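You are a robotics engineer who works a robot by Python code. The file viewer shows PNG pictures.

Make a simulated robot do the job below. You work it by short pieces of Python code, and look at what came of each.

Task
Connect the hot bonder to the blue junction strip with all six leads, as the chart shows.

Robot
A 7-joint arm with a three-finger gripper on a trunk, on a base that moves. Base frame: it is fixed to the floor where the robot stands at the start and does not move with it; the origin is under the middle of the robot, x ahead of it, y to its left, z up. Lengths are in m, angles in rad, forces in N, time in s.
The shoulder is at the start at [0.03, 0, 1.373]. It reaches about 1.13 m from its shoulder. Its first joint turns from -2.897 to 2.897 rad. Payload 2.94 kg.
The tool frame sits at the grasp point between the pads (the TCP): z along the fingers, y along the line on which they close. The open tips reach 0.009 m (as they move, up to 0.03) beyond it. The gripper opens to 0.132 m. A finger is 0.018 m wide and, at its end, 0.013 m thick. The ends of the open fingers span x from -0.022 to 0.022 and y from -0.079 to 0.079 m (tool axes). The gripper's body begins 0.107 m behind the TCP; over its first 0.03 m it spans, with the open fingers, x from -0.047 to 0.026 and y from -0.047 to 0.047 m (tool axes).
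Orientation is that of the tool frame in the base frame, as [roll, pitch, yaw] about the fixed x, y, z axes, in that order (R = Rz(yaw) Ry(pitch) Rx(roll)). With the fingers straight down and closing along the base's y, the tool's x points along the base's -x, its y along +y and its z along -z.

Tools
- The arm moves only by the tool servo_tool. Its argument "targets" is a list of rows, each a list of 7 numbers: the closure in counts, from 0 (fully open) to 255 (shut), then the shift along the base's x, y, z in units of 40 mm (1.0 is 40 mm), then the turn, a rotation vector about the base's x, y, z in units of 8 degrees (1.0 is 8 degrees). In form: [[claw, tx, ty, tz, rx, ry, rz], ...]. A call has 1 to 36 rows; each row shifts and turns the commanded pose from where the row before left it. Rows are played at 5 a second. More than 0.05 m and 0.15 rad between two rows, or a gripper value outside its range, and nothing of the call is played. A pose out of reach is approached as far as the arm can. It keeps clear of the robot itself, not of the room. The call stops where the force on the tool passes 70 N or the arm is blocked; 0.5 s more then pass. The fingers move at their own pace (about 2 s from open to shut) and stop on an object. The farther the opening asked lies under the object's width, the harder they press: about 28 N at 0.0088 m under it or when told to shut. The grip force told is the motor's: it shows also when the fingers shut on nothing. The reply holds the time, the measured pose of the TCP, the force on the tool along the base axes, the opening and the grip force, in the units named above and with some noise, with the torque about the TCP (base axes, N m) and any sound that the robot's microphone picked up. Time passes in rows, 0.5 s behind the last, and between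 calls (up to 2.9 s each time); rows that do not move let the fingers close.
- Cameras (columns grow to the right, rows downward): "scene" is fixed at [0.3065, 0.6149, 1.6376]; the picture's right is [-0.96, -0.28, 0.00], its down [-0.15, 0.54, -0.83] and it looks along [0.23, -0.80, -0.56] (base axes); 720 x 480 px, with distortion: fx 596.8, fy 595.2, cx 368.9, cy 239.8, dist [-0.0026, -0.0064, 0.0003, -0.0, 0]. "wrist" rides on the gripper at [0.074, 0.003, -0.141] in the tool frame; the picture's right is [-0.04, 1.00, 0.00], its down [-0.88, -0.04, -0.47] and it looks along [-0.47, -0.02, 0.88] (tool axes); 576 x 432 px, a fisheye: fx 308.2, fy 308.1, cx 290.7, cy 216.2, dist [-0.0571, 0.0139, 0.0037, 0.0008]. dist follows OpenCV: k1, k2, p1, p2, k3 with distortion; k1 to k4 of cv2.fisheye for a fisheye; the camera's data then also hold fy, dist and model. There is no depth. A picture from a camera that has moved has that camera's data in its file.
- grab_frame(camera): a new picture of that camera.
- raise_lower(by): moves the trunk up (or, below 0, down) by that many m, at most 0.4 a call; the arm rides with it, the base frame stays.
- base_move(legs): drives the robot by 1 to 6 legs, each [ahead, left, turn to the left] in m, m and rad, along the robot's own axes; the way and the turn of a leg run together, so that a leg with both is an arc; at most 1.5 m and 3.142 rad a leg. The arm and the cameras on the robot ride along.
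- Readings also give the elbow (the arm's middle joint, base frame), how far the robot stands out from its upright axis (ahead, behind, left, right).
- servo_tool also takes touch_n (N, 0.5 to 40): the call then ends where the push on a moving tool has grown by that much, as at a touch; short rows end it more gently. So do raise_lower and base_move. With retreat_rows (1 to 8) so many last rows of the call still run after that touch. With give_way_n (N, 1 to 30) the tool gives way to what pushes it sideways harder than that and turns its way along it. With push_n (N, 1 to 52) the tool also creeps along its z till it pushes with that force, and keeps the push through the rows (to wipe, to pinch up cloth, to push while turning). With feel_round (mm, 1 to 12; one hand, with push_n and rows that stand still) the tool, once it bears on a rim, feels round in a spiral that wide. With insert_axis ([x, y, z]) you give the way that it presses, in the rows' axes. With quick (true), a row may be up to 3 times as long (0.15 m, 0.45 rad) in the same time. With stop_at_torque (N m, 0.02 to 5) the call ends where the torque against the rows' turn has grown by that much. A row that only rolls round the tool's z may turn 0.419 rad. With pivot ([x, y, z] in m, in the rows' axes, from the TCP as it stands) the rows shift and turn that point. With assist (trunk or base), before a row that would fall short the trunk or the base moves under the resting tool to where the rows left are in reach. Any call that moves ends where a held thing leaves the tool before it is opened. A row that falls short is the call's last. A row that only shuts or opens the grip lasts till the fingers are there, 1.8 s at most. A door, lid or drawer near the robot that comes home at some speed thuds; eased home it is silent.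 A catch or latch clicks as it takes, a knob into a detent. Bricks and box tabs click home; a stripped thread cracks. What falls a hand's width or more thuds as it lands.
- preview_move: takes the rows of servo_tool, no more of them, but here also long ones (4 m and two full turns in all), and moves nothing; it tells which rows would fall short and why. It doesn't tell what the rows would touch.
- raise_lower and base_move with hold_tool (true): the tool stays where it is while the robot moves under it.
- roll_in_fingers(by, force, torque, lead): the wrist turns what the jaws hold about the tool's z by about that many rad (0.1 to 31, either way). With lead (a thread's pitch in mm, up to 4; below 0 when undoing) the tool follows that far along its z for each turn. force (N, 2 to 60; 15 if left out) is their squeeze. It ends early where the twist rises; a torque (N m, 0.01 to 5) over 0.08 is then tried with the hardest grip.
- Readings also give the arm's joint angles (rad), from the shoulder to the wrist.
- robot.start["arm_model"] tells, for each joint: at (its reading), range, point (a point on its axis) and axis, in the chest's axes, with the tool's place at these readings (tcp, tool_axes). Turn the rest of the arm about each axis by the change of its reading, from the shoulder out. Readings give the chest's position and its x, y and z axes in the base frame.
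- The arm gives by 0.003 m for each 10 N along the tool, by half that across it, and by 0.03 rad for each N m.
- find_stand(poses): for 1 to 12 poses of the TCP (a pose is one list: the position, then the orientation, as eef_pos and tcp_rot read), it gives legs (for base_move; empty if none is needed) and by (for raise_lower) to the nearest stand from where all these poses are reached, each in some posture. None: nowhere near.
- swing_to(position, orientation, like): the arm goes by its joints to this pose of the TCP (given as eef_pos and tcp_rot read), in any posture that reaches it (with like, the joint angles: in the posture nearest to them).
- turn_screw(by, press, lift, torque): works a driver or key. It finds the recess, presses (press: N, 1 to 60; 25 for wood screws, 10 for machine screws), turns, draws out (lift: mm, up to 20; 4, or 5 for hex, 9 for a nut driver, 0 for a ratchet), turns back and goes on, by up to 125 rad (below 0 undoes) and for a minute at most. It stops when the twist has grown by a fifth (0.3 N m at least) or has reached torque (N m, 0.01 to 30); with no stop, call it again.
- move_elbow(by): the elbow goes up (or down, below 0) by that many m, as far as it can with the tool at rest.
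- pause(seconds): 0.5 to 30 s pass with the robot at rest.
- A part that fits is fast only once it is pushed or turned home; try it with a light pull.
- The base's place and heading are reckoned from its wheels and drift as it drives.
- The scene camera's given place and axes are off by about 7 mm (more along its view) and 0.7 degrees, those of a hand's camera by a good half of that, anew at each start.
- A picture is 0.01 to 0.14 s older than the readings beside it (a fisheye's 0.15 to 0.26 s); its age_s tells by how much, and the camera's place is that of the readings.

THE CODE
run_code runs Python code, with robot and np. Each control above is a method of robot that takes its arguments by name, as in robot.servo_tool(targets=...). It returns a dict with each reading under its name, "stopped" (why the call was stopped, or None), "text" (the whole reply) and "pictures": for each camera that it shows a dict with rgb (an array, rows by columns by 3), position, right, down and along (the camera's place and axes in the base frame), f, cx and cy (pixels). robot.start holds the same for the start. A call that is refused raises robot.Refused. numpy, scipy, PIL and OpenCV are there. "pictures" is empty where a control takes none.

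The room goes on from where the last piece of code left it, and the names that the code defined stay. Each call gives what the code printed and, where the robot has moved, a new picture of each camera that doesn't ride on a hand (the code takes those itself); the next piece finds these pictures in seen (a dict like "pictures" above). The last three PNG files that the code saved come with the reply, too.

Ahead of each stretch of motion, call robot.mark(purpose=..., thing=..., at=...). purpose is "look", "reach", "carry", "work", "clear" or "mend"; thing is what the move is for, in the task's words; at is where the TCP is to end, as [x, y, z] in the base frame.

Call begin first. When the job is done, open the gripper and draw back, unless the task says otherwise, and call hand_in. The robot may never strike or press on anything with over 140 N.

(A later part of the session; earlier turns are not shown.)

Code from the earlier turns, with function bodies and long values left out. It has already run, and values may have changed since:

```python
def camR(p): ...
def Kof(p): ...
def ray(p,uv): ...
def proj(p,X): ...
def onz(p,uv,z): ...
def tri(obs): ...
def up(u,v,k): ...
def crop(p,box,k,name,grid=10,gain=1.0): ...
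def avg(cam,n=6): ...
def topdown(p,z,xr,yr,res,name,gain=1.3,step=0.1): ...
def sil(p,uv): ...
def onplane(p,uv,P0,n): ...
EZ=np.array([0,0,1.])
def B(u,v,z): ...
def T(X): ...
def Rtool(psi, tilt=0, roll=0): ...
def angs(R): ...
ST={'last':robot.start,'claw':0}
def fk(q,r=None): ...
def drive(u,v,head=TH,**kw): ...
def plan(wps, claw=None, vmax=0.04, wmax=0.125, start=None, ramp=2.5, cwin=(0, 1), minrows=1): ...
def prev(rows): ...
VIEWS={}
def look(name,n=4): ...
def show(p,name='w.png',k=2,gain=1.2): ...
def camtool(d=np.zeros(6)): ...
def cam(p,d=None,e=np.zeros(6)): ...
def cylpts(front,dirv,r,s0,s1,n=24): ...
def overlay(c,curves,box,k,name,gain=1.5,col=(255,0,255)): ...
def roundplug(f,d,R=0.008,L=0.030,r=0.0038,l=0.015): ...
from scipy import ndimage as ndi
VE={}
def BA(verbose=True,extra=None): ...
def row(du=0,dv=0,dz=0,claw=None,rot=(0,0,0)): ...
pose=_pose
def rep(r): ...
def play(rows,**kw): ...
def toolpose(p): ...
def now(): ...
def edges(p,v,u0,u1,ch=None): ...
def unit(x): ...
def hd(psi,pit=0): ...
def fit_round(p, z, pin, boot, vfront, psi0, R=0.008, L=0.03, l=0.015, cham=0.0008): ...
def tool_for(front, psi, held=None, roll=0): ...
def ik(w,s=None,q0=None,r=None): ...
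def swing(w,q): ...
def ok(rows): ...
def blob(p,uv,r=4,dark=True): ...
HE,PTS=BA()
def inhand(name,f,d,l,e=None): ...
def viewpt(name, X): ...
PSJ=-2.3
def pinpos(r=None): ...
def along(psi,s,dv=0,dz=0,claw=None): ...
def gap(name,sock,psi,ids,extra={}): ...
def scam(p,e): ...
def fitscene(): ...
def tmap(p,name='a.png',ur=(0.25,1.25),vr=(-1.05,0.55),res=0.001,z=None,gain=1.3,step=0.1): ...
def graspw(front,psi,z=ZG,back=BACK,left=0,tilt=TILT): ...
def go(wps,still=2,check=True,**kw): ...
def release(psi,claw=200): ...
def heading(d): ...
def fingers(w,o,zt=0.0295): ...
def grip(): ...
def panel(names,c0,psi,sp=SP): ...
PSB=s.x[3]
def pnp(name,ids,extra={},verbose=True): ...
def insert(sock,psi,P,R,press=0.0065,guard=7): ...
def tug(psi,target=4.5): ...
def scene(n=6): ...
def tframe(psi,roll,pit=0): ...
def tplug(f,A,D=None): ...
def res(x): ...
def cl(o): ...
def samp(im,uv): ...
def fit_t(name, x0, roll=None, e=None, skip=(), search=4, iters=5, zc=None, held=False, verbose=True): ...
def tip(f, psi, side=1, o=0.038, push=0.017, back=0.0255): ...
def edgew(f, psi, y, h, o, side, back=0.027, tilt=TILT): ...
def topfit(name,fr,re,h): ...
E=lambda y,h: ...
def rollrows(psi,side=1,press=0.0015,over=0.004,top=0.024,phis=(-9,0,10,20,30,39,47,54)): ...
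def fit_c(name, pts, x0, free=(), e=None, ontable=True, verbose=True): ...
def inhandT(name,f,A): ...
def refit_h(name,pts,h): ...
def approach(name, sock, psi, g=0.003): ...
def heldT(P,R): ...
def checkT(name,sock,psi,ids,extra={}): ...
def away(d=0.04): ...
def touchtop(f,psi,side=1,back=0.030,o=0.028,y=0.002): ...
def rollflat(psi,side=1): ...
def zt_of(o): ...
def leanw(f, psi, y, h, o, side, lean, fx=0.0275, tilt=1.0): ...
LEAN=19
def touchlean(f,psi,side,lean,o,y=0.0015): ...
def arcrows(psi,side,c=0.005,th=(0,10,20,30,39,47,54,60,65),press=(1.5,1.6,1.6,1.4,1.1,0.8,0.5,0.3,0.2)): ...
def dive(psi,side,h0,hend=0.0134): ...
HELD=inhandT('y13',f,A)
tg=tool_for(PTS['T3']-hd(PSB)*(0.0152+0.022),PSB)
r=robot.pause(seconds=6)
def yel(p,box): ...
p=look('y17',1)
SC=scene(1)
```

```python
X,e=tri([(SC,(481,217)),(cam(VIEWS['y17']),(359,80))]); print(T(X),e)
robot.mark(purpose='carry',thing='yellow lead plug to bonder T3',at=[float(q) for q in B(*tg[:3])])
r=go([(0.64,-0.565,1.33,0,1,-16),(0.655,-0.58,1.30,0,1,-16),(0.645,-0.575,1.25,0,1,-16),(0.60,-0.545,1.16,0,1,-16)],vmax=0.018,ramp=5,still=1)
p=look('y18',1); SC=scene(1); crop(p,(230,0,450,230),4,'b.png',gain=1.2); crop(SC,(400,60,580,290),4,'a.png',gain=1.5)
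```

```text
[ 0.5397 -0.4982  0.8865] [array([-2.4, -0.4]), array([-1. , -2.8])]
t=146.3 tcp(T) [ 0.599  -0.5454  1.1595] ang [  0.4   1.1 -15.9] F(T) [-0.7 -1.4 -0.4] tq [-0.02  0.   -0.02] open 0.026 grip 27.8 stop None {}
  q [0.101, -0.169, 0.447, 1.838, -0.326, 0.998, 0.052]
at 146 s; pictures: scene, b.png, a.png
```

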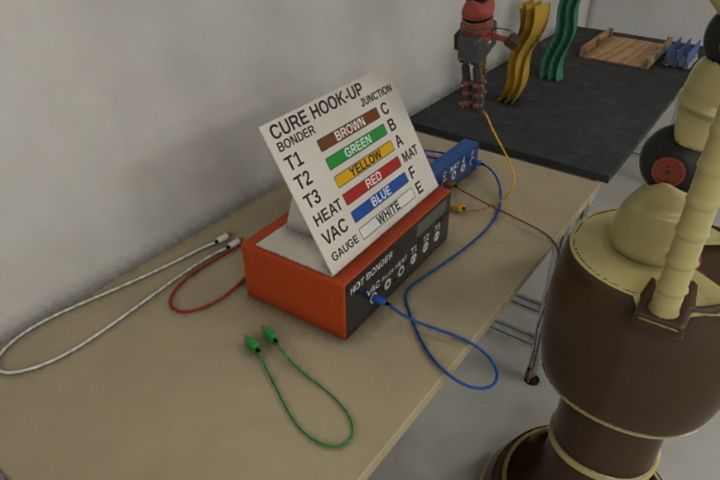

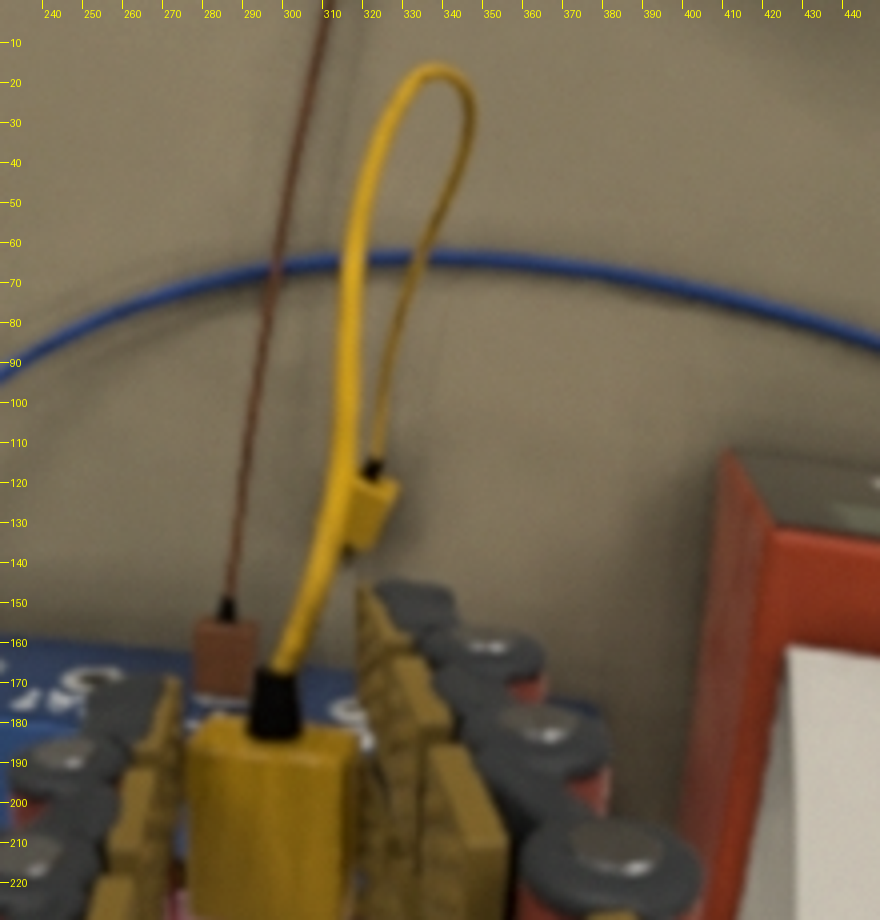

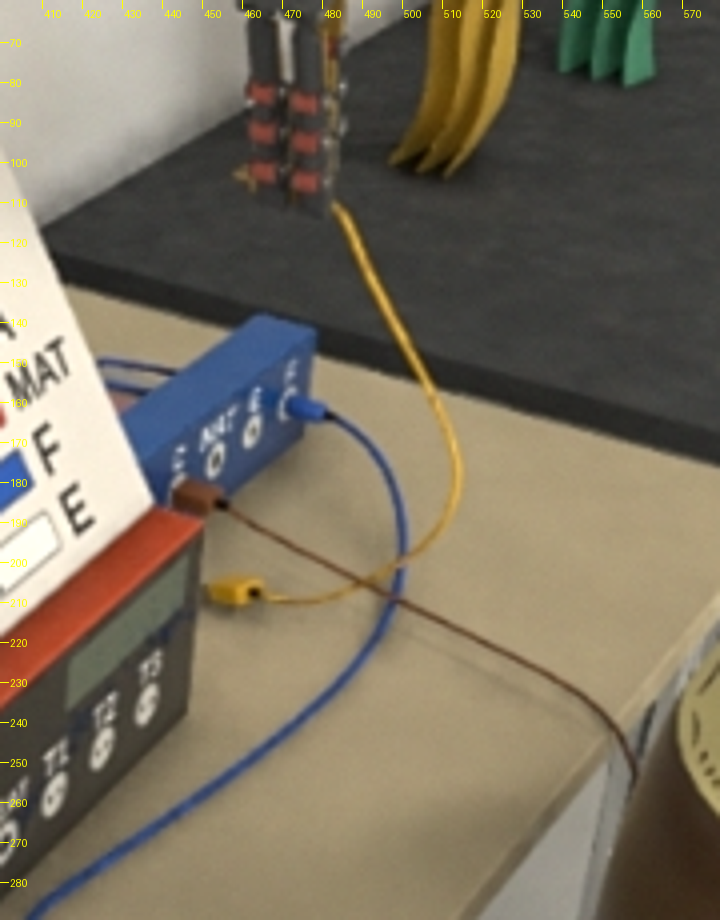

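```python
c=cam(VIEWS['y18']); print(T(onz(c,(318,137),0.827)))
r=go([(0.52,-0.47,1.07,0,1,-15),(0.495,-0.40,0.96,1,0,-15),(0.515,-0.391,0.897,1.6,-0.8,-15),tg[:5]+[-15]],vmax=0.025)
p=look('y19',3); show(p,gain=1.3); crop(p,(255,150,345,300),7,'a.png',gain=1.3)
```

```text
[ 0.6552 -0.6025  0.827 ]
t=150.2 tcp(T) [ 0.5346 -0.39    0.8894] ang [  1.4  -0.8 -15. ] F(T) [ 0.3 -0.7  0.7] tq [-0.   -0.03  0.01] open 0.026 grip 28.2 stop None {'mean force': [0.34, -0.36, -0.09]}
  q [-0.276, -0.005, 0.848, 1.902, -0.513, 0.529, 0.703]
at 150 s; pictures: scene, w.png, a.png
```

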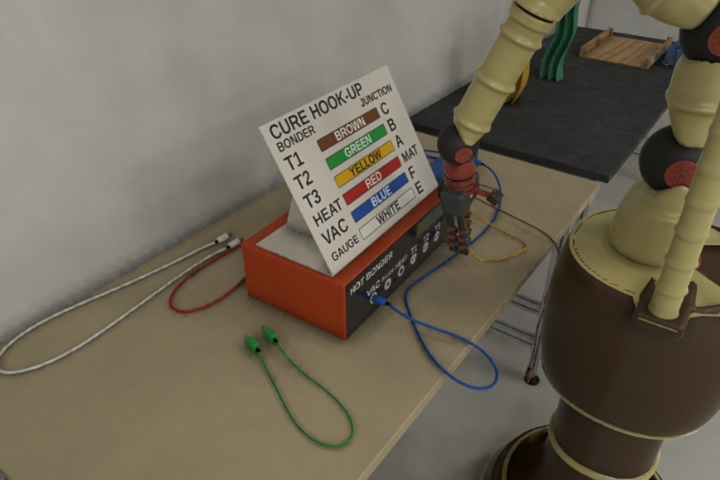

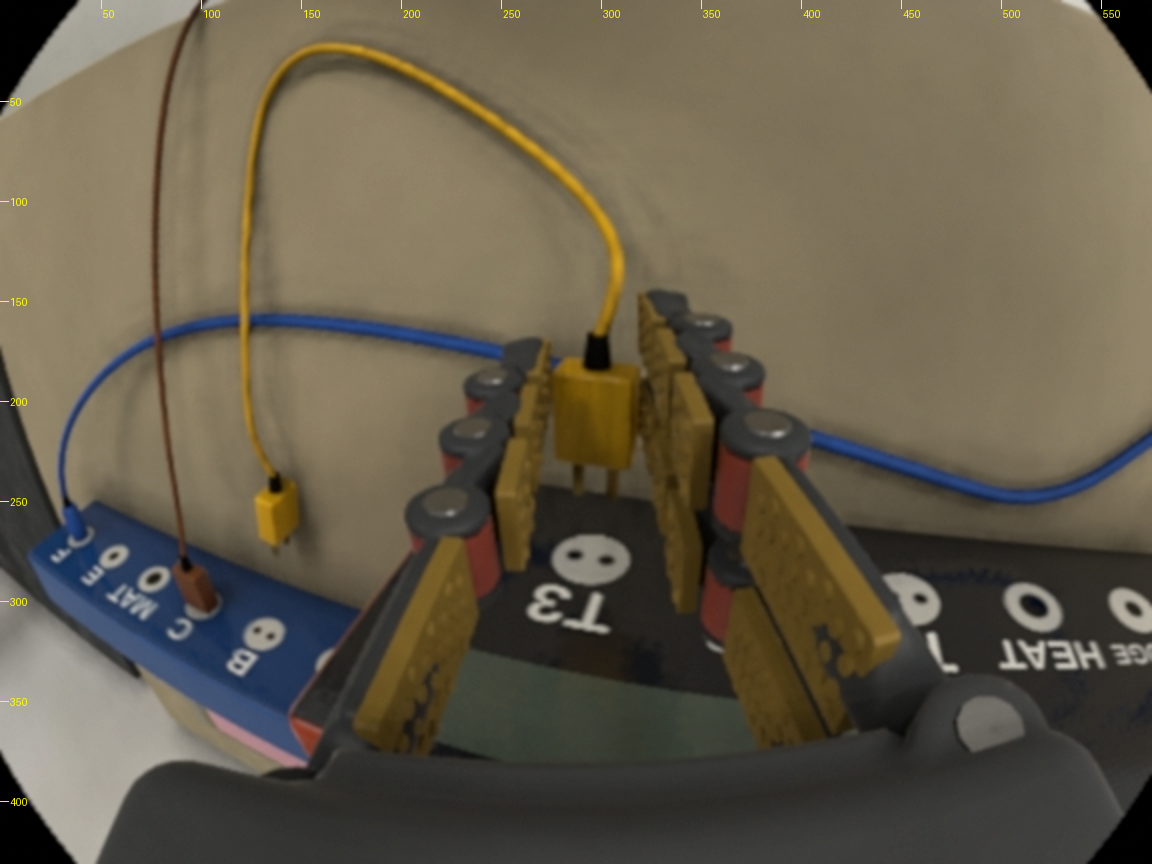

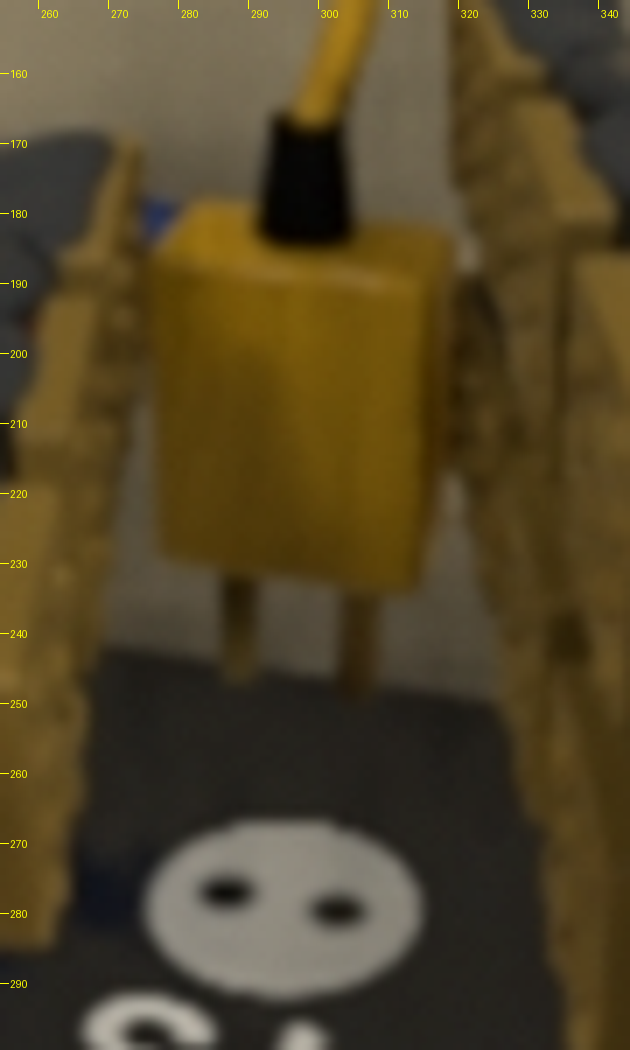

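```python
TD=dict(W=0.0226,H=0.012,L=0.0284,l=0.016)
pts=[((-1,-1,1),(275.3,186.3)),((-1,1,1),(315,190)),((1,-1,1),(277.3,228.7)),((1,1,1),(314,234.3)),((-1,-1,-1),(282,177.8)),((-1,1,-1),(319,182.5)),(('pin',-1),(288.7,247.7)),(('pin',1),(305.6,250)),(('boot',),(298.5,166))]
HELD['l']=0.016; HELD['f']=HELD['f']+np.array([0.0005,0,-0.0003]); HELD=refit_h('y19',pts,HELD); print(HELD)
P,R=pnp('y19',['T3_L','T3_R','T1_L','HEAT','GAUGE'])
r=approach('y19','T3',PSB)
look('y20'); P,R=checkT('y20','T3',PSB,['T1_L','T1_R','HEAT','B_L','B_R'])
```

```text
shift mm [0.32 0.12 0.25] turn deg [ 0.9  0.3 -0.3] [ 0.  -1.   0.3 -0.2 -0.7  0.6 -0.3  0.4 -0.1 -0.1  0.7 -0.8  0.3 -0.3  0.2  0.1 -0.6  1.5]
{'f': array([-0.0274, -0.0005,  0.0254]), 'd': array([-0.9995, -0.0321,  0.001 ]), 'up': array([ 0.0078, -0.2724, -0.9621]), 'l': 0.016}
pnp y19 dP [-0.7  0.1 -0.7] dR [ 0.08  0.03 -0.08] {'T3_L': [-0.0, -0.0], 'T3_R': [0.1, -0.1], 'T1_L': [0.0, -0.0], 'HEAT': [-0.1, 0.0], 'GAUGE': [0.0, 0.0]}
t=151.7 tcp(T) [ 0.5536 -0.39    0.8913] ang [  1.3  -0.5 -15.8] F(T) [-0.7 -0.4 -0.1] tq [ 0.01 -0.01 -0.01] open 0.026 grip 28.1 stop None {'mean force': [0.05, 0.34, 0.23]}
  q [-0.271, 0.028, 0.834, 1.857, -0.52, 0.555, 0.696]
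pnp y20 dP [ 1.1 -0.7 -0. ] dR [ 0.18  0.08 -0.15] {'T1_L': [0.0, 0.2], 'T1_R': [-0.1, 0.1], 'HEAT': [0.0, -0.2], 'B_L': [-0.0, -0.1], 'B_R': [0.1, -0.1]}
front face: along -18.2, left 0.1, up 1.0 mm dir [-0.8 -0.2]
roll 0.2
at 152 s; pictures: scene, a.png
```

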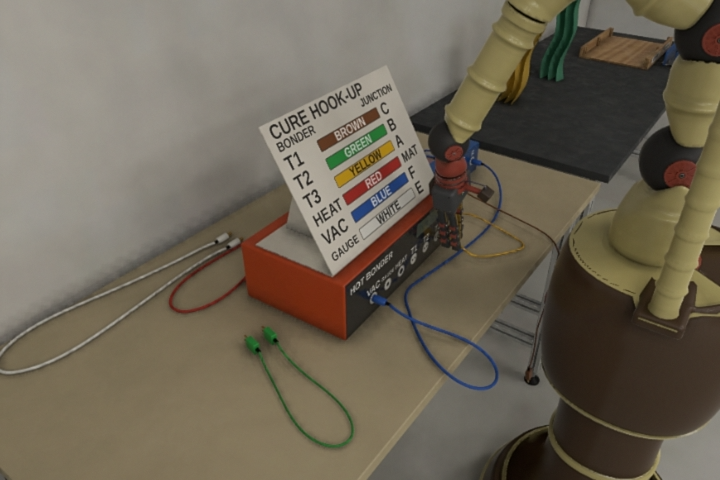

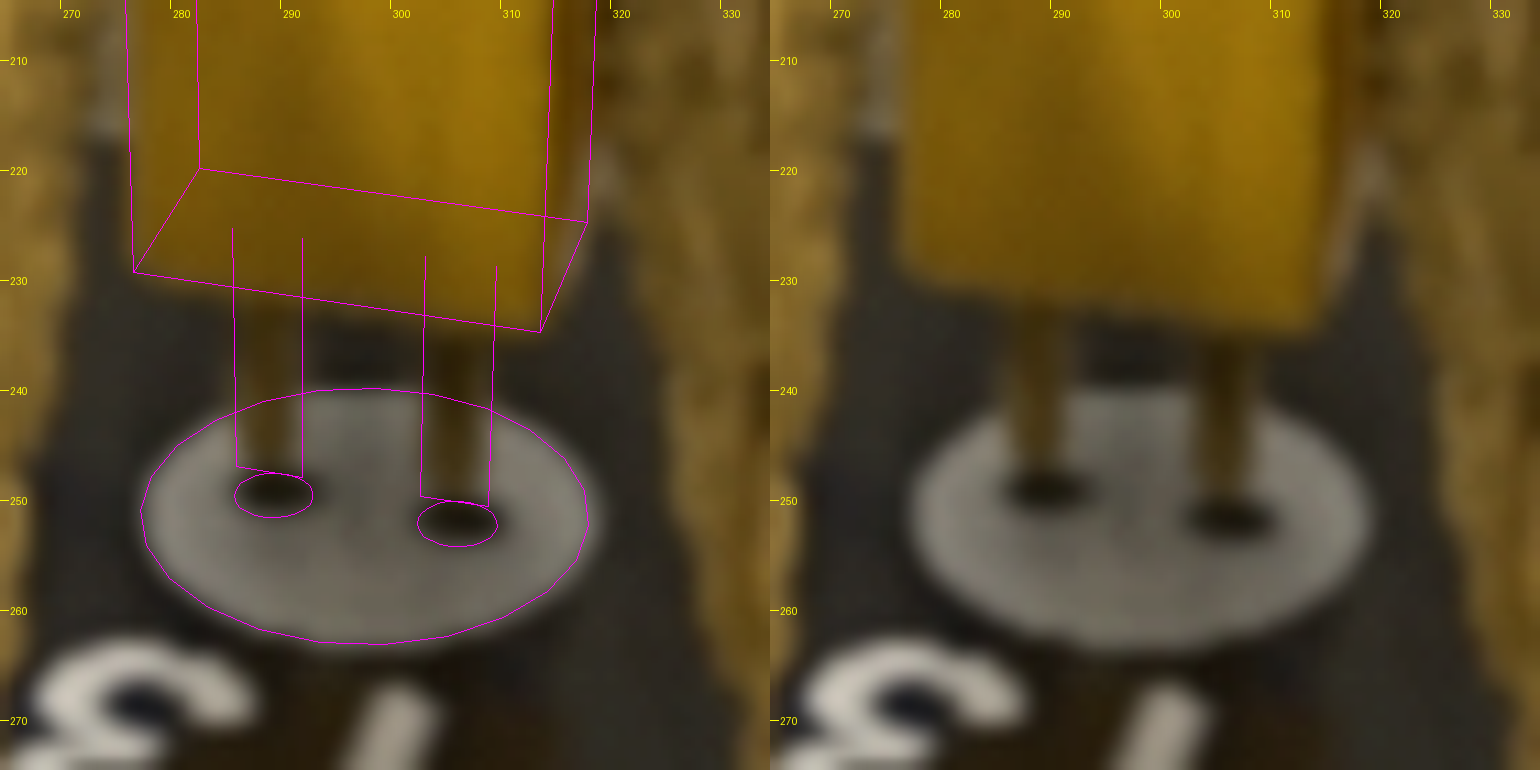

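```python
def plugin(name,sock,psi,ids,P,R,guard=5,pull=3.0):
    okk=insert(sock,psi,P,R,guard=guard); print('snap',okk)
    p=look(name+'a',2); gap(name+'a',sock,psi,ids)
    if okk:
        print('pull',tug(psi,pull)); p=look(name+'b',2); gap(name+'b',sock,psi,ids)
    crop(p,(255,160,345,280),5,'a.png',gain=1.8); return okk,p
okk,p=plugin('y21','T3',PSB,['T1_L','T1_R','HEAT','B_L','B_R'],P,R)
crop(p,(90,200,180,300),9,'b.png',gain=1.4)
```

```text
t=153.5 tcp(T) [ 0.5648 -0.3899  0.8908] ang [  1.4  -0.3 -15.7] F(T) [ 3.4 -0.1 -0.8] tq [-0.02 -0.11  0.02] open 0.026 grip 28.0 stop stopped in row 6: the force on the tool changed by as much as was asked; the commanded pose now lies on the row's line, as far along as the tool got {}
snap False
pnp y21a dP [ 0.3 -0.9 -0.5] dR [ 0.18  0.12 -0.16] {'T1_L': [-0.0, 0.1], 'T1_R': [-0.1, 0.2], 'HEAT': [0.1, -0.2], 'B_L': [0.0, -0.1], 'B_R': [0.0, -0.1]}
front face: along -7.8, left 0.1, up 0.1 mm dir [-0.7  0. ]
at 154 s; pictures: scene, a.png, b.png
```

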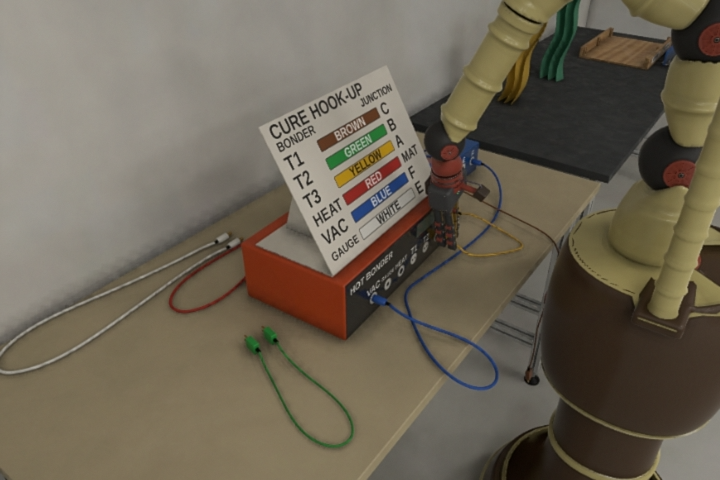

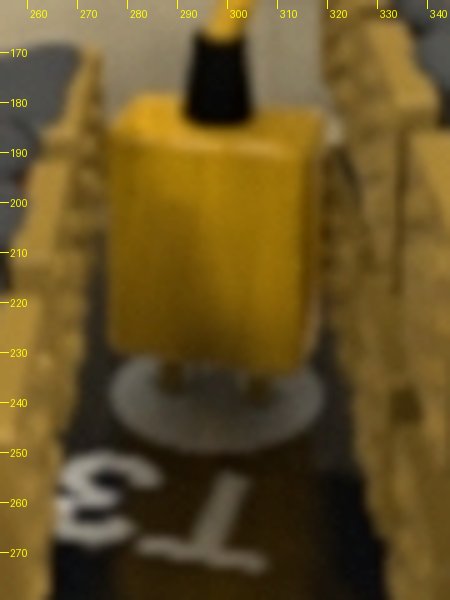

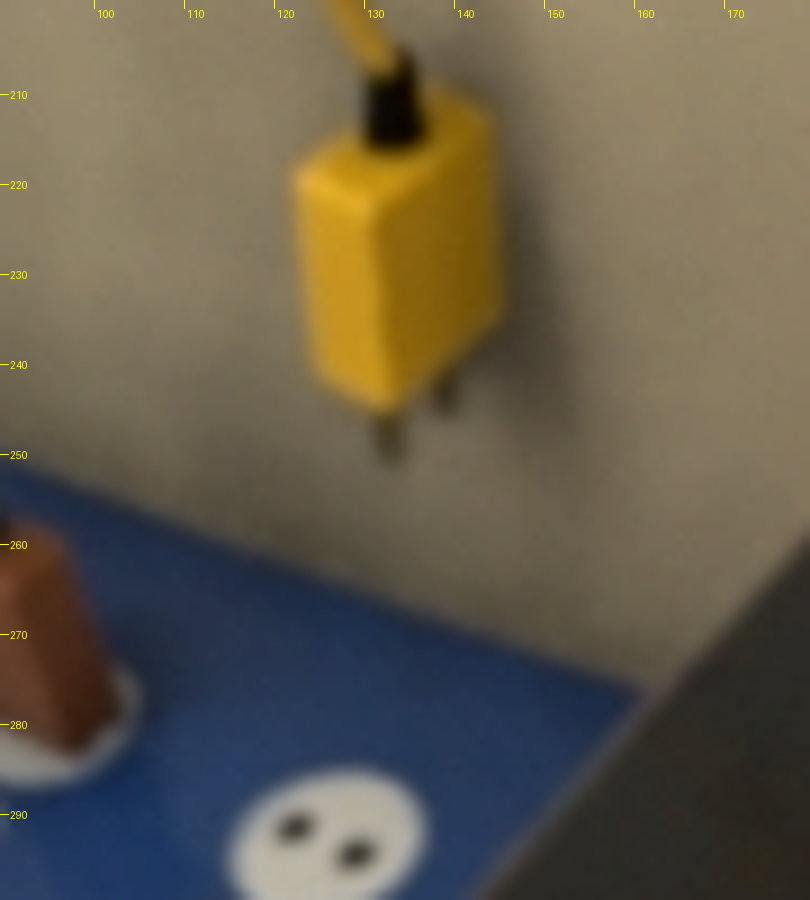

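```python
def presshome(name,sock,psi,ids,tot,pull=3.0):
    r=play([along(psi,tot*k) for k in (0.25,0.25,0.2,0.15,0.15)]+[row()]*2); okk='snap' in str(r.get('heard'))
    p=look(name+'a',2); gap(name+'a',sock,psi,ids)
    if okk:
        print('pull',tug(psi,pull)); p=look(name+'b',2); gap(name+'b',sock,psi,ids)
    crop(p,(255,160,345,280),5,'a.png',gain=1.8); return okk,p
okk,p=presshome('y22','T3',PSB,['T1_L','T1_R','HEAT','B_L','B_R'],0.0155)
crop(p,(90,190,180,290),9,'b.png',gain=1.4)
```

```text
t=155.0 tcp(T) [ 0.5715 -0.3915  0.8907] ang [  1.6  -1.4 -15.8] F(T) [-13.9   6.2   3.3] tq [0.14 0.29 0.05] open 0.026 grip 27.9 stop None {'mean force': [-11.14, 9.19, 3.8], 'heard': 'snap'}
pnp y22a dP [ 0.4  0.4 -0.2] dR [ 0.16  0.1  -0.13] {'T1_L': [0.0, 0.2], 'T1_R': [-0.0, 0.2], 'HEAT': [0.0, -0.3], 'B_L': [0.0, -0.1], 'B_R': [0.0, -0.0]}
front face: along -1.5, left -0.1, up -0.2 mm dir [-0.8 -1. ]
t=156.1 tcp(T) [ 0.571  -0.3912  0.8902] ang [  1.1  -0.5 -16. ] F(T) [ 2.2 -2.   0.6] tq [ 0.05 -0.   -0.12] open 0.026 grip 28.2 stop None {'mean force': [1.12, -1.94, 1.26]}
pull 2.2265826817994476
pnp y22b dP [ 0.5  0.3 -0.2] dR [ 0.19  0.1  -0.11] {'T1_L': [0.0, 0.1], 'T1_R': [-0.0, 0.2], 'HEAT': [0.0, -0.3], 'B_L': [0.0, -0.1], 'B_R': [0.0, -0.1]}
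front face: along -1.5, left -0.1, up -0.2 mm dir [-0.9 -0.1]
at 156 s; pictures: scene, a.png, b.png
```

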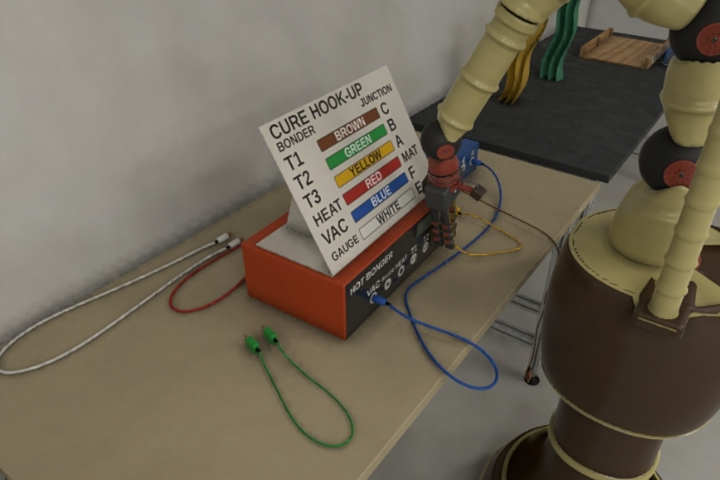

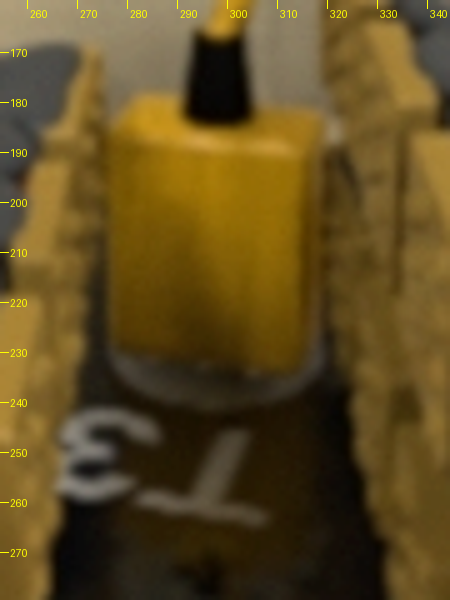

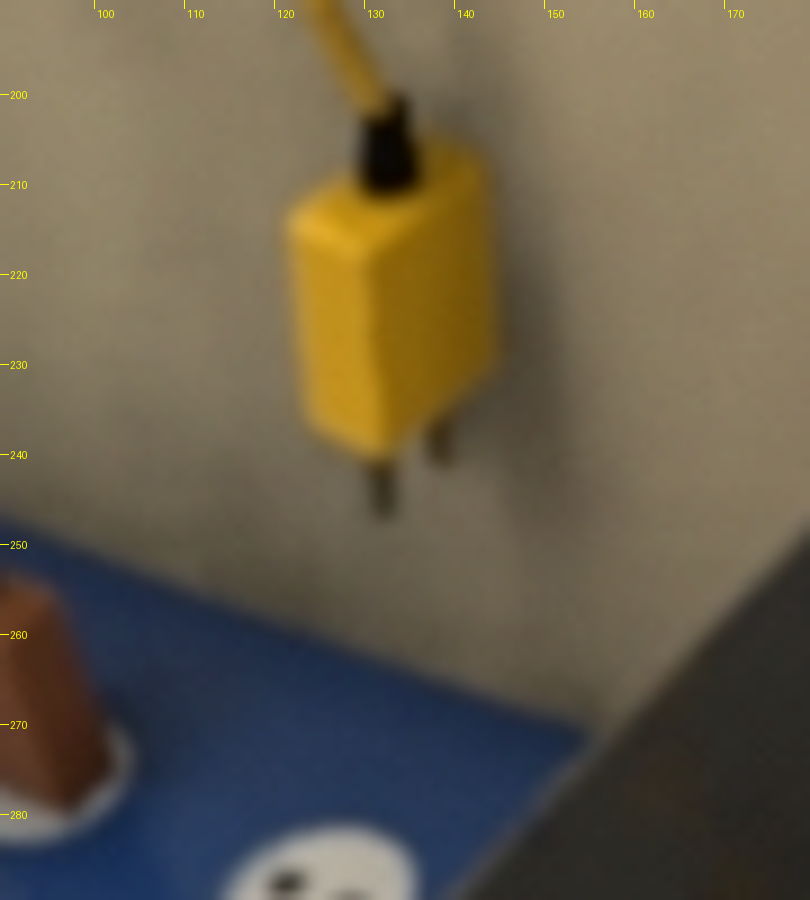

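```python
pts=[((-1,1,1),(121.3,213.5)),((-1,1,-1),(129.8,219)),((1,1,1),(123.5,236.5)),((1,1,-1),(131.7,241)),((-1,-1,-1),(143.7,207.5)),((1,-1,-1),(144.7,230)),(('pin',1),(132.3,247.3)),(('pin',-1),(138.7,241.3))]
x,f,A=fit_c('y22b',pts,[0.66,-0.60,0.8325,0,90,0],e=VE['y22b'])
c=cam(VIEWS['y19'],HE,VE['y19'])
print('brown',[T(onz(c,uv,z)) for uv,z in[((91,280),0.865),((82,220),0.855),((78,168),0.84)]])
print('yellow',[T(onz(c,uv,z)) for uv,z in[((136,235),0.833),((125,210),0.833),((122,160),0.832),((126,80),0.825),((160,24),0.824)]])
```

```text
fit y22b [  0.6525  -0.581    0.8325 -16.5205  90.312   -1.3977] sd [0.0005 0.0008 0.0005 0.8655 1.5224 0.7632] [-0.1  0.5 -0.1 -0.5  0.  -0.1  0.   0.1  0.3  0.1  0.2 -0.3 -0.1 -0.1 -0.3  0.4 -0.4 -0. ]
brown [array([ 0.6706, -0.6463,  0.865 ]), array([ 0.5929, -0.631 ,  0.855 ]), array([ 0.5402, -0.6335,  0.84  ])]
yellow [array([ 0.6135, -0.5709,  0.833 ]), array([ 0.5861, -0.5775,  0.833 ]), array([ 0.5346, -0.5665,  0.832 ]), array([ 0.4632, -0.5544,  0.825 ]), array([ 0.4219, -0.5136,  0.824 ])]
at 156 s; pictures: none, as the robot has not moved
```

```python
c16=cam(VIEWS['y16'])
for nm,a,b in [('BR',(438.3,186.5),(380,138)),('TR',(386.5,65.3),(391.5,337.5)),('bonder top FR',(450.3,190),(377,118))]:
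    X,e=tri([(SC,a),(c16,b)]); print(nm,T(X),e); PTS['chart'+nm]=X
BL=onz(SC,(332,275),PTS['chartBR'][2]); TL=onz(SC,(259,127.7),PTS['chartTR'][2]); print(T(BL),T(TL)); PTS['chartBL']=BL; PTS['chartTL']=TL
```

```text
BR [ 0.6336 -0.4547  0.9611] [array([-0.8, -0.3]), array([-0.3, -1.1])]
TR [ 0.763  -0.4161  1.2417] [array([-2.1, -3.2]), array([ 0.7, -7.3])]
bonder top FR [ 0.6028 -0.4606  0.9575] [array([0.1, 0. ]), array([0. , 0.1])]
[ 0.6412 -0.0388  0.9611] [ 0.7524 -0.0022  1.2417]
at 156 s; pictures: none, as the robot has not moved
```

```python
release(PSB,cl(0.036))
fY=f+hd(x[3])*0.0006; psY=x[3]; OP=0.0268
g=leanw(fY,psY,0.0,0.036,OP,1,LEAN); print(np.array(g))
robot.mark(purpose='reach',thing='yellow lead, second plug',at=[float(q) for q in B(*g[:3])])
r=go([away(0.035),(0.545,-0.45,0.94,-4,1,-4),(0.56,-0.565,0.925,-13,1,14),(g[0]-0.01,g[1],g[2]+0.018,psY,1,LEAN),g],claw=cl(OP),cwin=(0.5,0.51),vmax=0.03)
p=look('z1'); crop(p,(260,140,350,245),8,'a.png',gain=1.3); show(p,k=1)
```

```text
t=157.3 tcp(T) [ 0.5717 -0.3917  0.8888] ang [  1.1  -0.5 -16. ] F(T) [-0.3  0.6  0.2] tq [ 0.03 -0.04 -0.01] open 0.0364 grip 0.1 stop None {'mean force': [-0.15, 0.14, 0.61]}
[  0.6199  -0.5942   0.8796 -16.5205   1.      19.    ]
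t=161.1 tcp(T) [ 0.6228 -0.594   0.8795] ang [-16.3   1.2  18.9] F(T) [0.4 0.1 0.5] tq [ 0.   -0.04  0.01] open 0.0263 grip 0.0 stop None {'mean force': [0.27, 0.14, 0.06]}
  q [0.513, 0.241, 0.757, 1.635, 0.565, 0.644, -0.719]
at 161 s; pictures: scene, a.png, w.png
```

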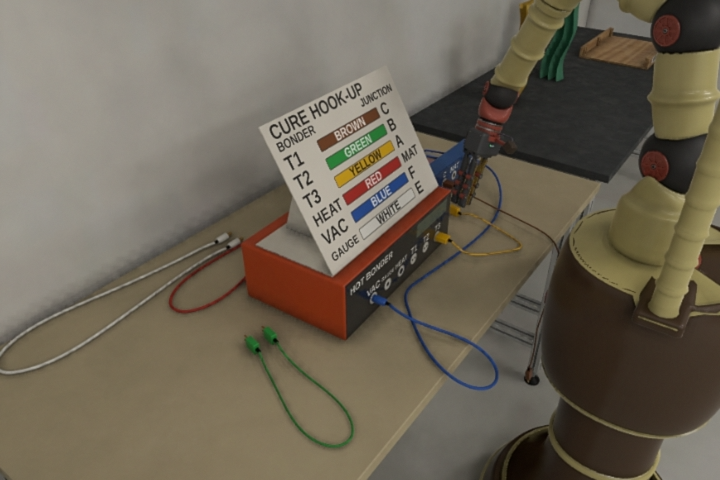

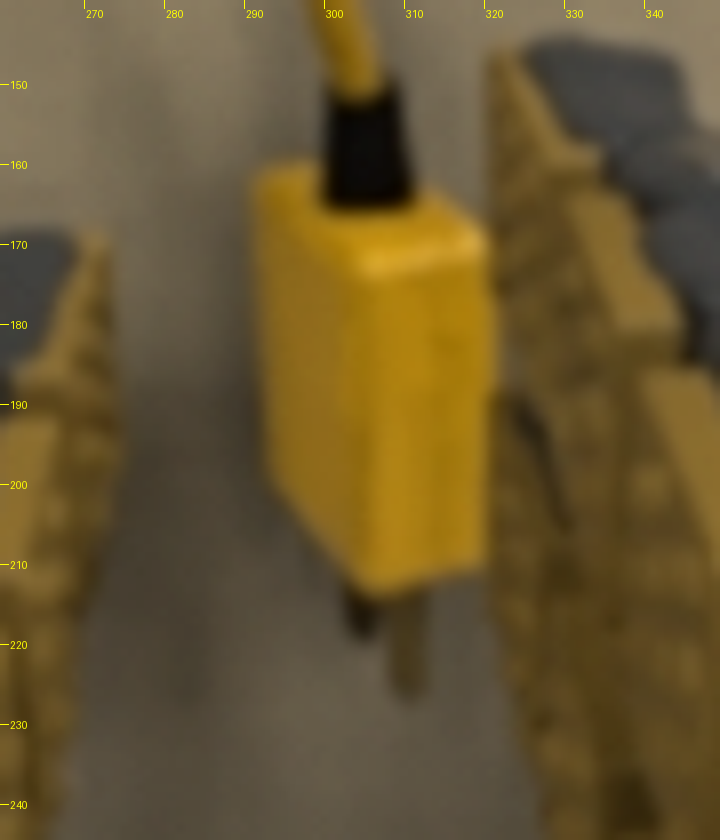

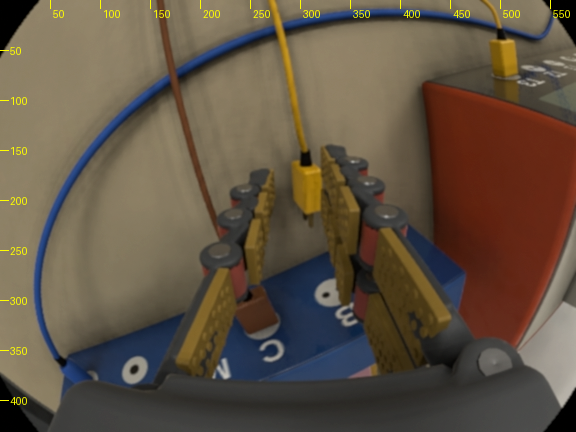

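```python
OP=0.0263
pts=[((-1,1,1),(303,174)),((1,1,1),(305,214.3)),((-1,-1,1),(290.7,161.3)),((1,-1,1),(293.3,200)),(('pin',1),(310.7,227.3)),(('pin',-1),(305,220))]
x,f,A=fit_c('z1',pts,[0.6525,-0.581,0.8325,-16,90,0])
fY=f+hd(x[3])*0.0004; psY=x[3]
tl=touchlean(fY,psY,1,LEAN,OP,y=-0.0005); print(tl)
p=look('z2',2); crop(p,(260,140,350,245),6,'a.png',gain=1.3)
```

```text
fit z1 [  0.6551  -0.5795   0.8325 -14.0981  89.4605  -1.2576] sd [0.0004 0.0002 0.0005 0.5365 0.9631 0.6883] [ 0.  -0.2  0.  -0.1 -0.2  0.3 -0.1 -1.   0.2  0.7  0.1  0.3 -0.4 -0.1]
t=163.8 tcp(T) [ 0.6206 -0.5942  0.8669] ang [-14.4   0.8  19.1] F(T) [ 0.8 -0.1  1.6] tq [ 0.06 -0.03 -0.03] open 0.0263 grip 0.1 stop stopped in row 10: the force on the tool changed by as much as was asked; the commanded pose now lies on the row's line, as far along as the tool got {}
edge h 22.9 y -0.9
True
at 164 s; pictures: scene, a.png
```

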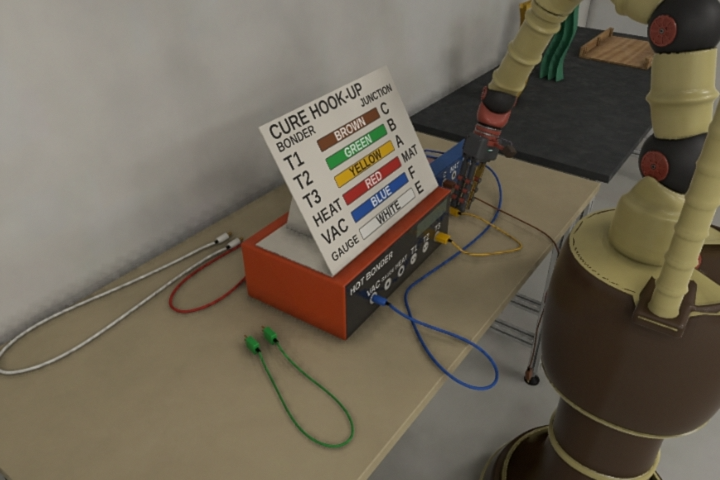

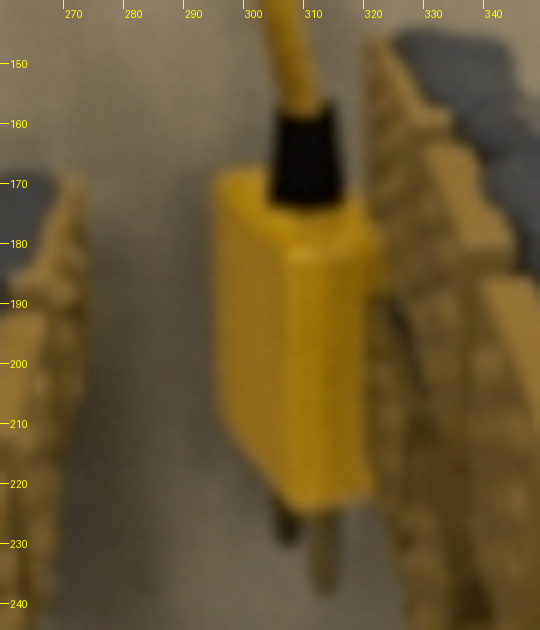

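```python
def dive(psi,side,h0,hend=0.0134,c=6.0):
    st=[(0,-0.8),(c-2.5,0.1),(3.5,0),(3.5,-0.8),(3,-1.7),(2.2,-2.3),(1.2,-2.1),(0.3,-1.5)]; k=((hend-h0)*1000+0.7)/-8.4
    rows=[along(psi,0,side*a/1000,b/1000*(k if i>2 else 1)) for i,(a,b) in enumerate(st)]
    return play(rows+[row(claw=255)]*5)
r=dive(psY,1,0.0229,c=4.3)
p=look('z3'); crop(p,(255,150,345,255),8,'a.png',gain=1.4)
```

```text
t=167.1 tcp(T) [ 0.624  -0.5779  0.8569] ang [-14.2   0.8  19.3] F(T) [ 0.5 -0.9 -0.2] tq [ 0.01 -0.05  0.  ] open 0.0261 grip 22.9 stop None {'mean force': [-0.07, 0.19, 0.12]}
at 167 s; pictures: scene, a.png
```

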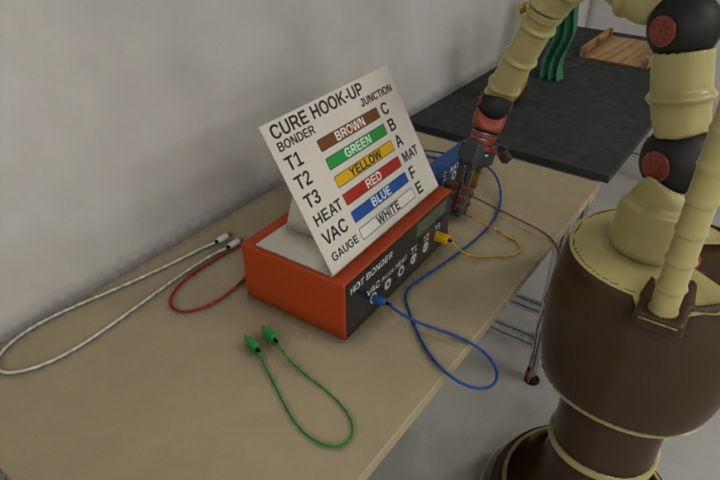

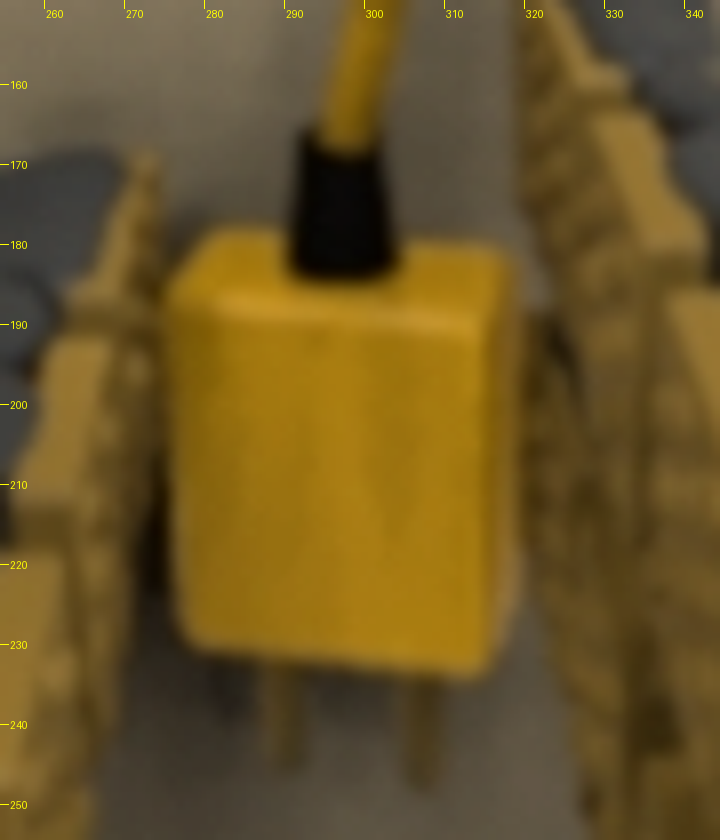

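```python
TD=dict(W=0.0228,H=0.0121,L=0.0287,l=0.0157)
pts=[((-1,-1,1),(274.8,186.5)),((-1,1,1),(315,190.3)),((1,-1,1),(277.3,230.7)),((1,1,1),(315.5,234.5)),((-1,-1,-1),(281,177.5)),((-1,1,-1),(319,180.7)),(('pin',-1),(290.7,246)),(('pin',1),(307.3,248.7)),(('boot',),(297,166.5))]
x,f,A=fit_c('z3',pts,[0.655,-0.565,0.832,-14,32,0]); HELD=inhandT('z3',f,A)
P,R=pose(); low=f+A@np.array([-0.014,-0.0117,-0.0062]); lt=R.T@(low-P); print('low corner in tool',lt,T(low))
def flatten(psi,lt,extra=0.0):
    P,R=pose(); low=P+R@lt; a=angs(R); wps=[]
    for k,dz in((0.33,0.002),(0.66,0.0025),(1,0.001)):
        Rn=Rtool(a[0],a[1],a[2]+(-2*np.sign(a[2])-a[2])*k); wps.append(list(T(low+EZ*dz-Rn@lt))+list(angs(Rn)))
    robot.mark(purpose='work',thing='seat the plug flat in the fingers',at=[float(q) for q in B(wps[-1][0],wps[-1][1],0.852)])
    rows=plan(wps,vmax=0.01,wmax=0.09,ramp=1.5); dz=0.8515-wps[-1][2]-extra
    rows+=[row(0,0,dz*k) for k in(0.3,0.3,0.2,0.2)]+[row()]*2
    o,t=ok(rows); print(t); return play(rows) if o else None
r=flatten(psY,lt)
p=look('z4'); crop(p,(255,150,345,255),8,'a.png',gain=1.4)
```

```text
fit z3 [  0.6531  -0.5765   0.8328 -13.833   34.0547  -1.1326] sd [0.0003 0.0002 0.0005 0.412  1.0537 0.6649] [-0.2 -0.2  0.3 -0.6  0.2 -0.8 -0.5 -0.2 -0.1  0.2  0.3  0.  -0.1  0.4  0.2 -0.1 -0.2  1.2 -0.3  0.3]
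{'f': array([-0.0275,  0.0001,  0.0259]), 'd': array([-0.9994, -0.0012,  0.0343]), 'up': array([-0.0329, -0.2549, -0.9664]), 'l': 0.0157}
low corner in tool [-0.0132 -0.0096  0.0344] [ 0.6378 -0.5791  0.8214]
every row is in reach
t=169.6 tcp(T) [ 0.6275 -0.5656  0.8545] ang [-14.2   1.1  -2.3] F(T) [-0.8  0.6  6.7] tq [-0.03 -0.03 -0.01] open 0.0261 grip 22.6 stop None {'mean force': [-0.97, 1.53, 6.29]}
at 170 s; pictures: scene, a.png
```

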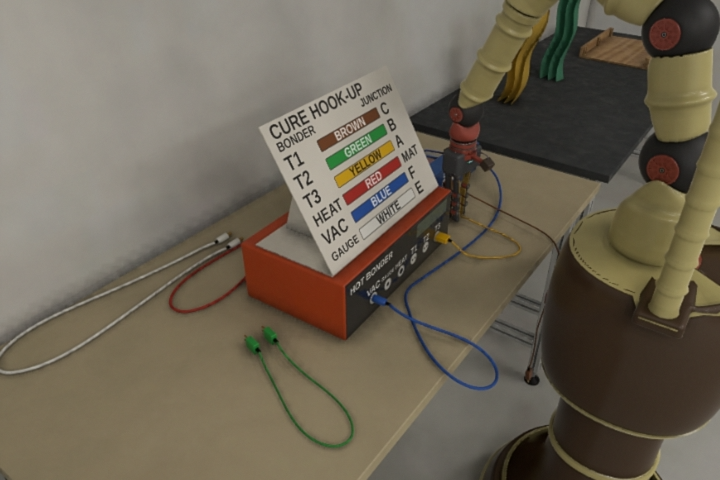

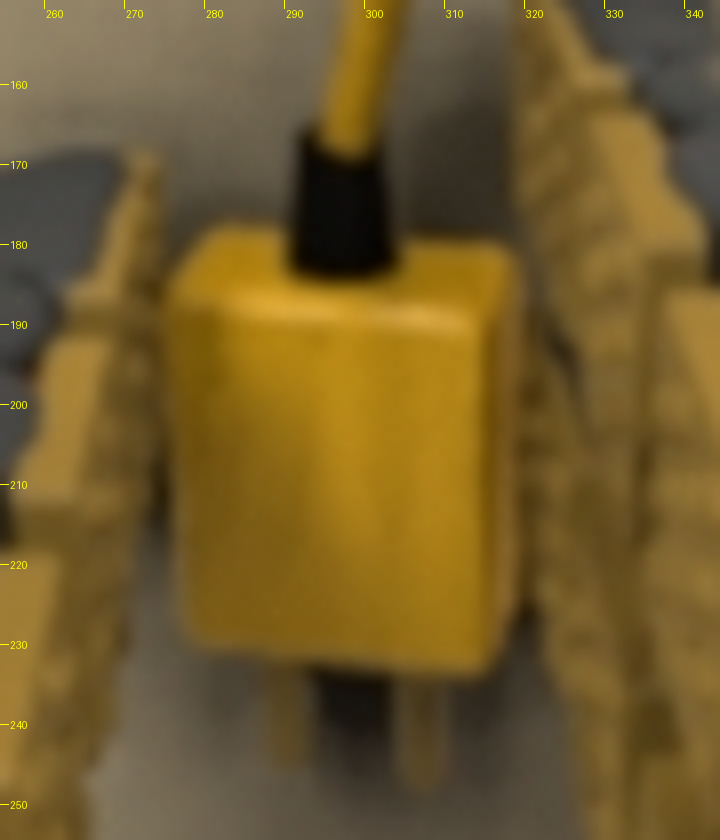

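```python
r=play([row(0,0,-0.002)]*4+[row()]*2)
p=look('z5'); crop(p,(255,150,345,255),8,'a.png',gain=1.4)
```

```text
t=170.9 tcp(T) [ 0.6284 -0.5637  0.8518] ang [-14.3   1.   -1.9] F(T) [-2.3  3.3 16.3] tq [ 0.23  0.16 -0.03] open 0.0242 grip 25.0 stop None {'mean force': [-0.85, 3.6, 15.4]}
at 171 s; pictures: scene, a.png
```

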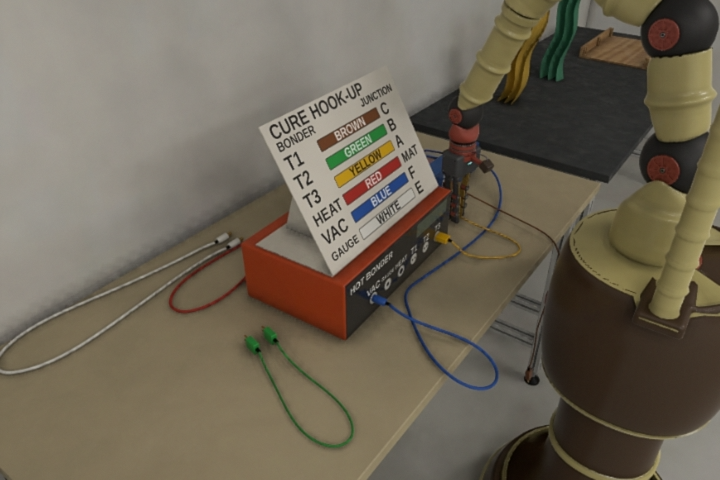

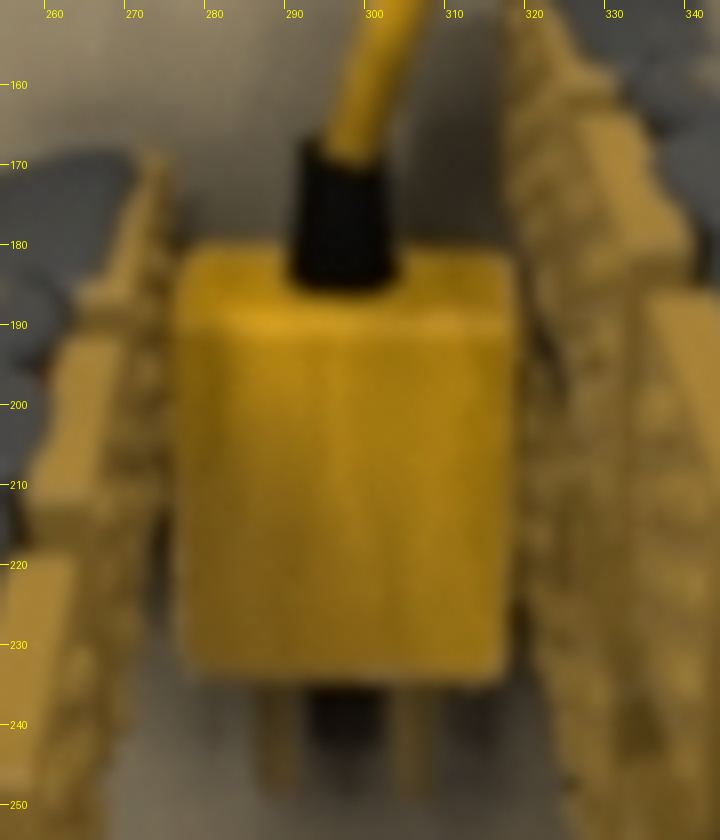

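```python
pts=[((-1,-1,1),(275.7,190)),((-1,1,1),(319,190.7)),((1,-1,1),(277.3,235)),((1,1,1),(317.8,235)),((-1,-1,-1),(277.5,179.5)),((-1,1,-1),(318,180.5)),(('pin',-1),(289,250)),(('pin',1),(306.3,250)),(('boot',),(297.5,167.5))]
x,f,A=fit_c('z5',pts,[0.655,-0.57,0.827,-14,0,0]); HELD=inhandT('z5',f,A)
tg=tool_for(PTS['A']-hd(PSJ)*(0.0157+0.015),PSJ); print(np.array(tg))
def unload():
    F=np.array(ST['last']['mean force']); D=T(F/2250); return [row(*(D/2))]*2
P0=T(pose()[0]); wps=[(P0[0]+0.001,P0[1]+0.003,0.868,-12,1,tg[5]),(0.64,-0.538,0.888,tg[3]-1,tg[4],tg[5]),tg]
rows=unload()+plan(wps,vmax=0.015,wmax=0.08)+[row()]*2; o,t=ok(rows); print(t)
robot.mark(purpose='carry',thing='yellow lead plug to junction A',at=[float(q) for q in B(*tg[:3])])
if o: r=play(rows)
p=look('z6'); show(p,k=1); crop(p,(255,150,345,300),7,'a.png',gain=1.5)
```

```text
fit z5 [  0.6554  -0.5719   0.8283 -15.632    0.8687  -0.4264] sd [0.0003 0.0002 0.0005 0.3389 1.0834 0.7152] [ 0.4 -0.6 -0.6 -0.8  0.6 -1.1 -0.9 -0.5  0.6  1.  -0.2  0.4  0.  -0.4  0.2 -0.1 -0.   1.6 -0.1  1.1]
{'f': array([-0.0278, -0.0004,  0.024 ]), 'd': array([-0.9994, -0.0223,  0.0252]), 'up': array([-0.0241, -0.0489, -0.9985]), 'l': 0.0157}
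[ 0.6493 -0.5323  0.8884 -1.0183  1.3817 -2.8025]
every row is in reach
t=173.8 tcp(T) [ 0.6488 -0.5328  0.8873] ang [-1.   1.4 -3. ] F(T) [ 0.6 -0.1  0. ] tq [ 0.03 -0.    0.  ] open 0.0242 grip 23.9 stop None {'mean force': [-0.38, -0.24, 0.05]}
at 174 s; pictures: scene, w.png, a.png
```

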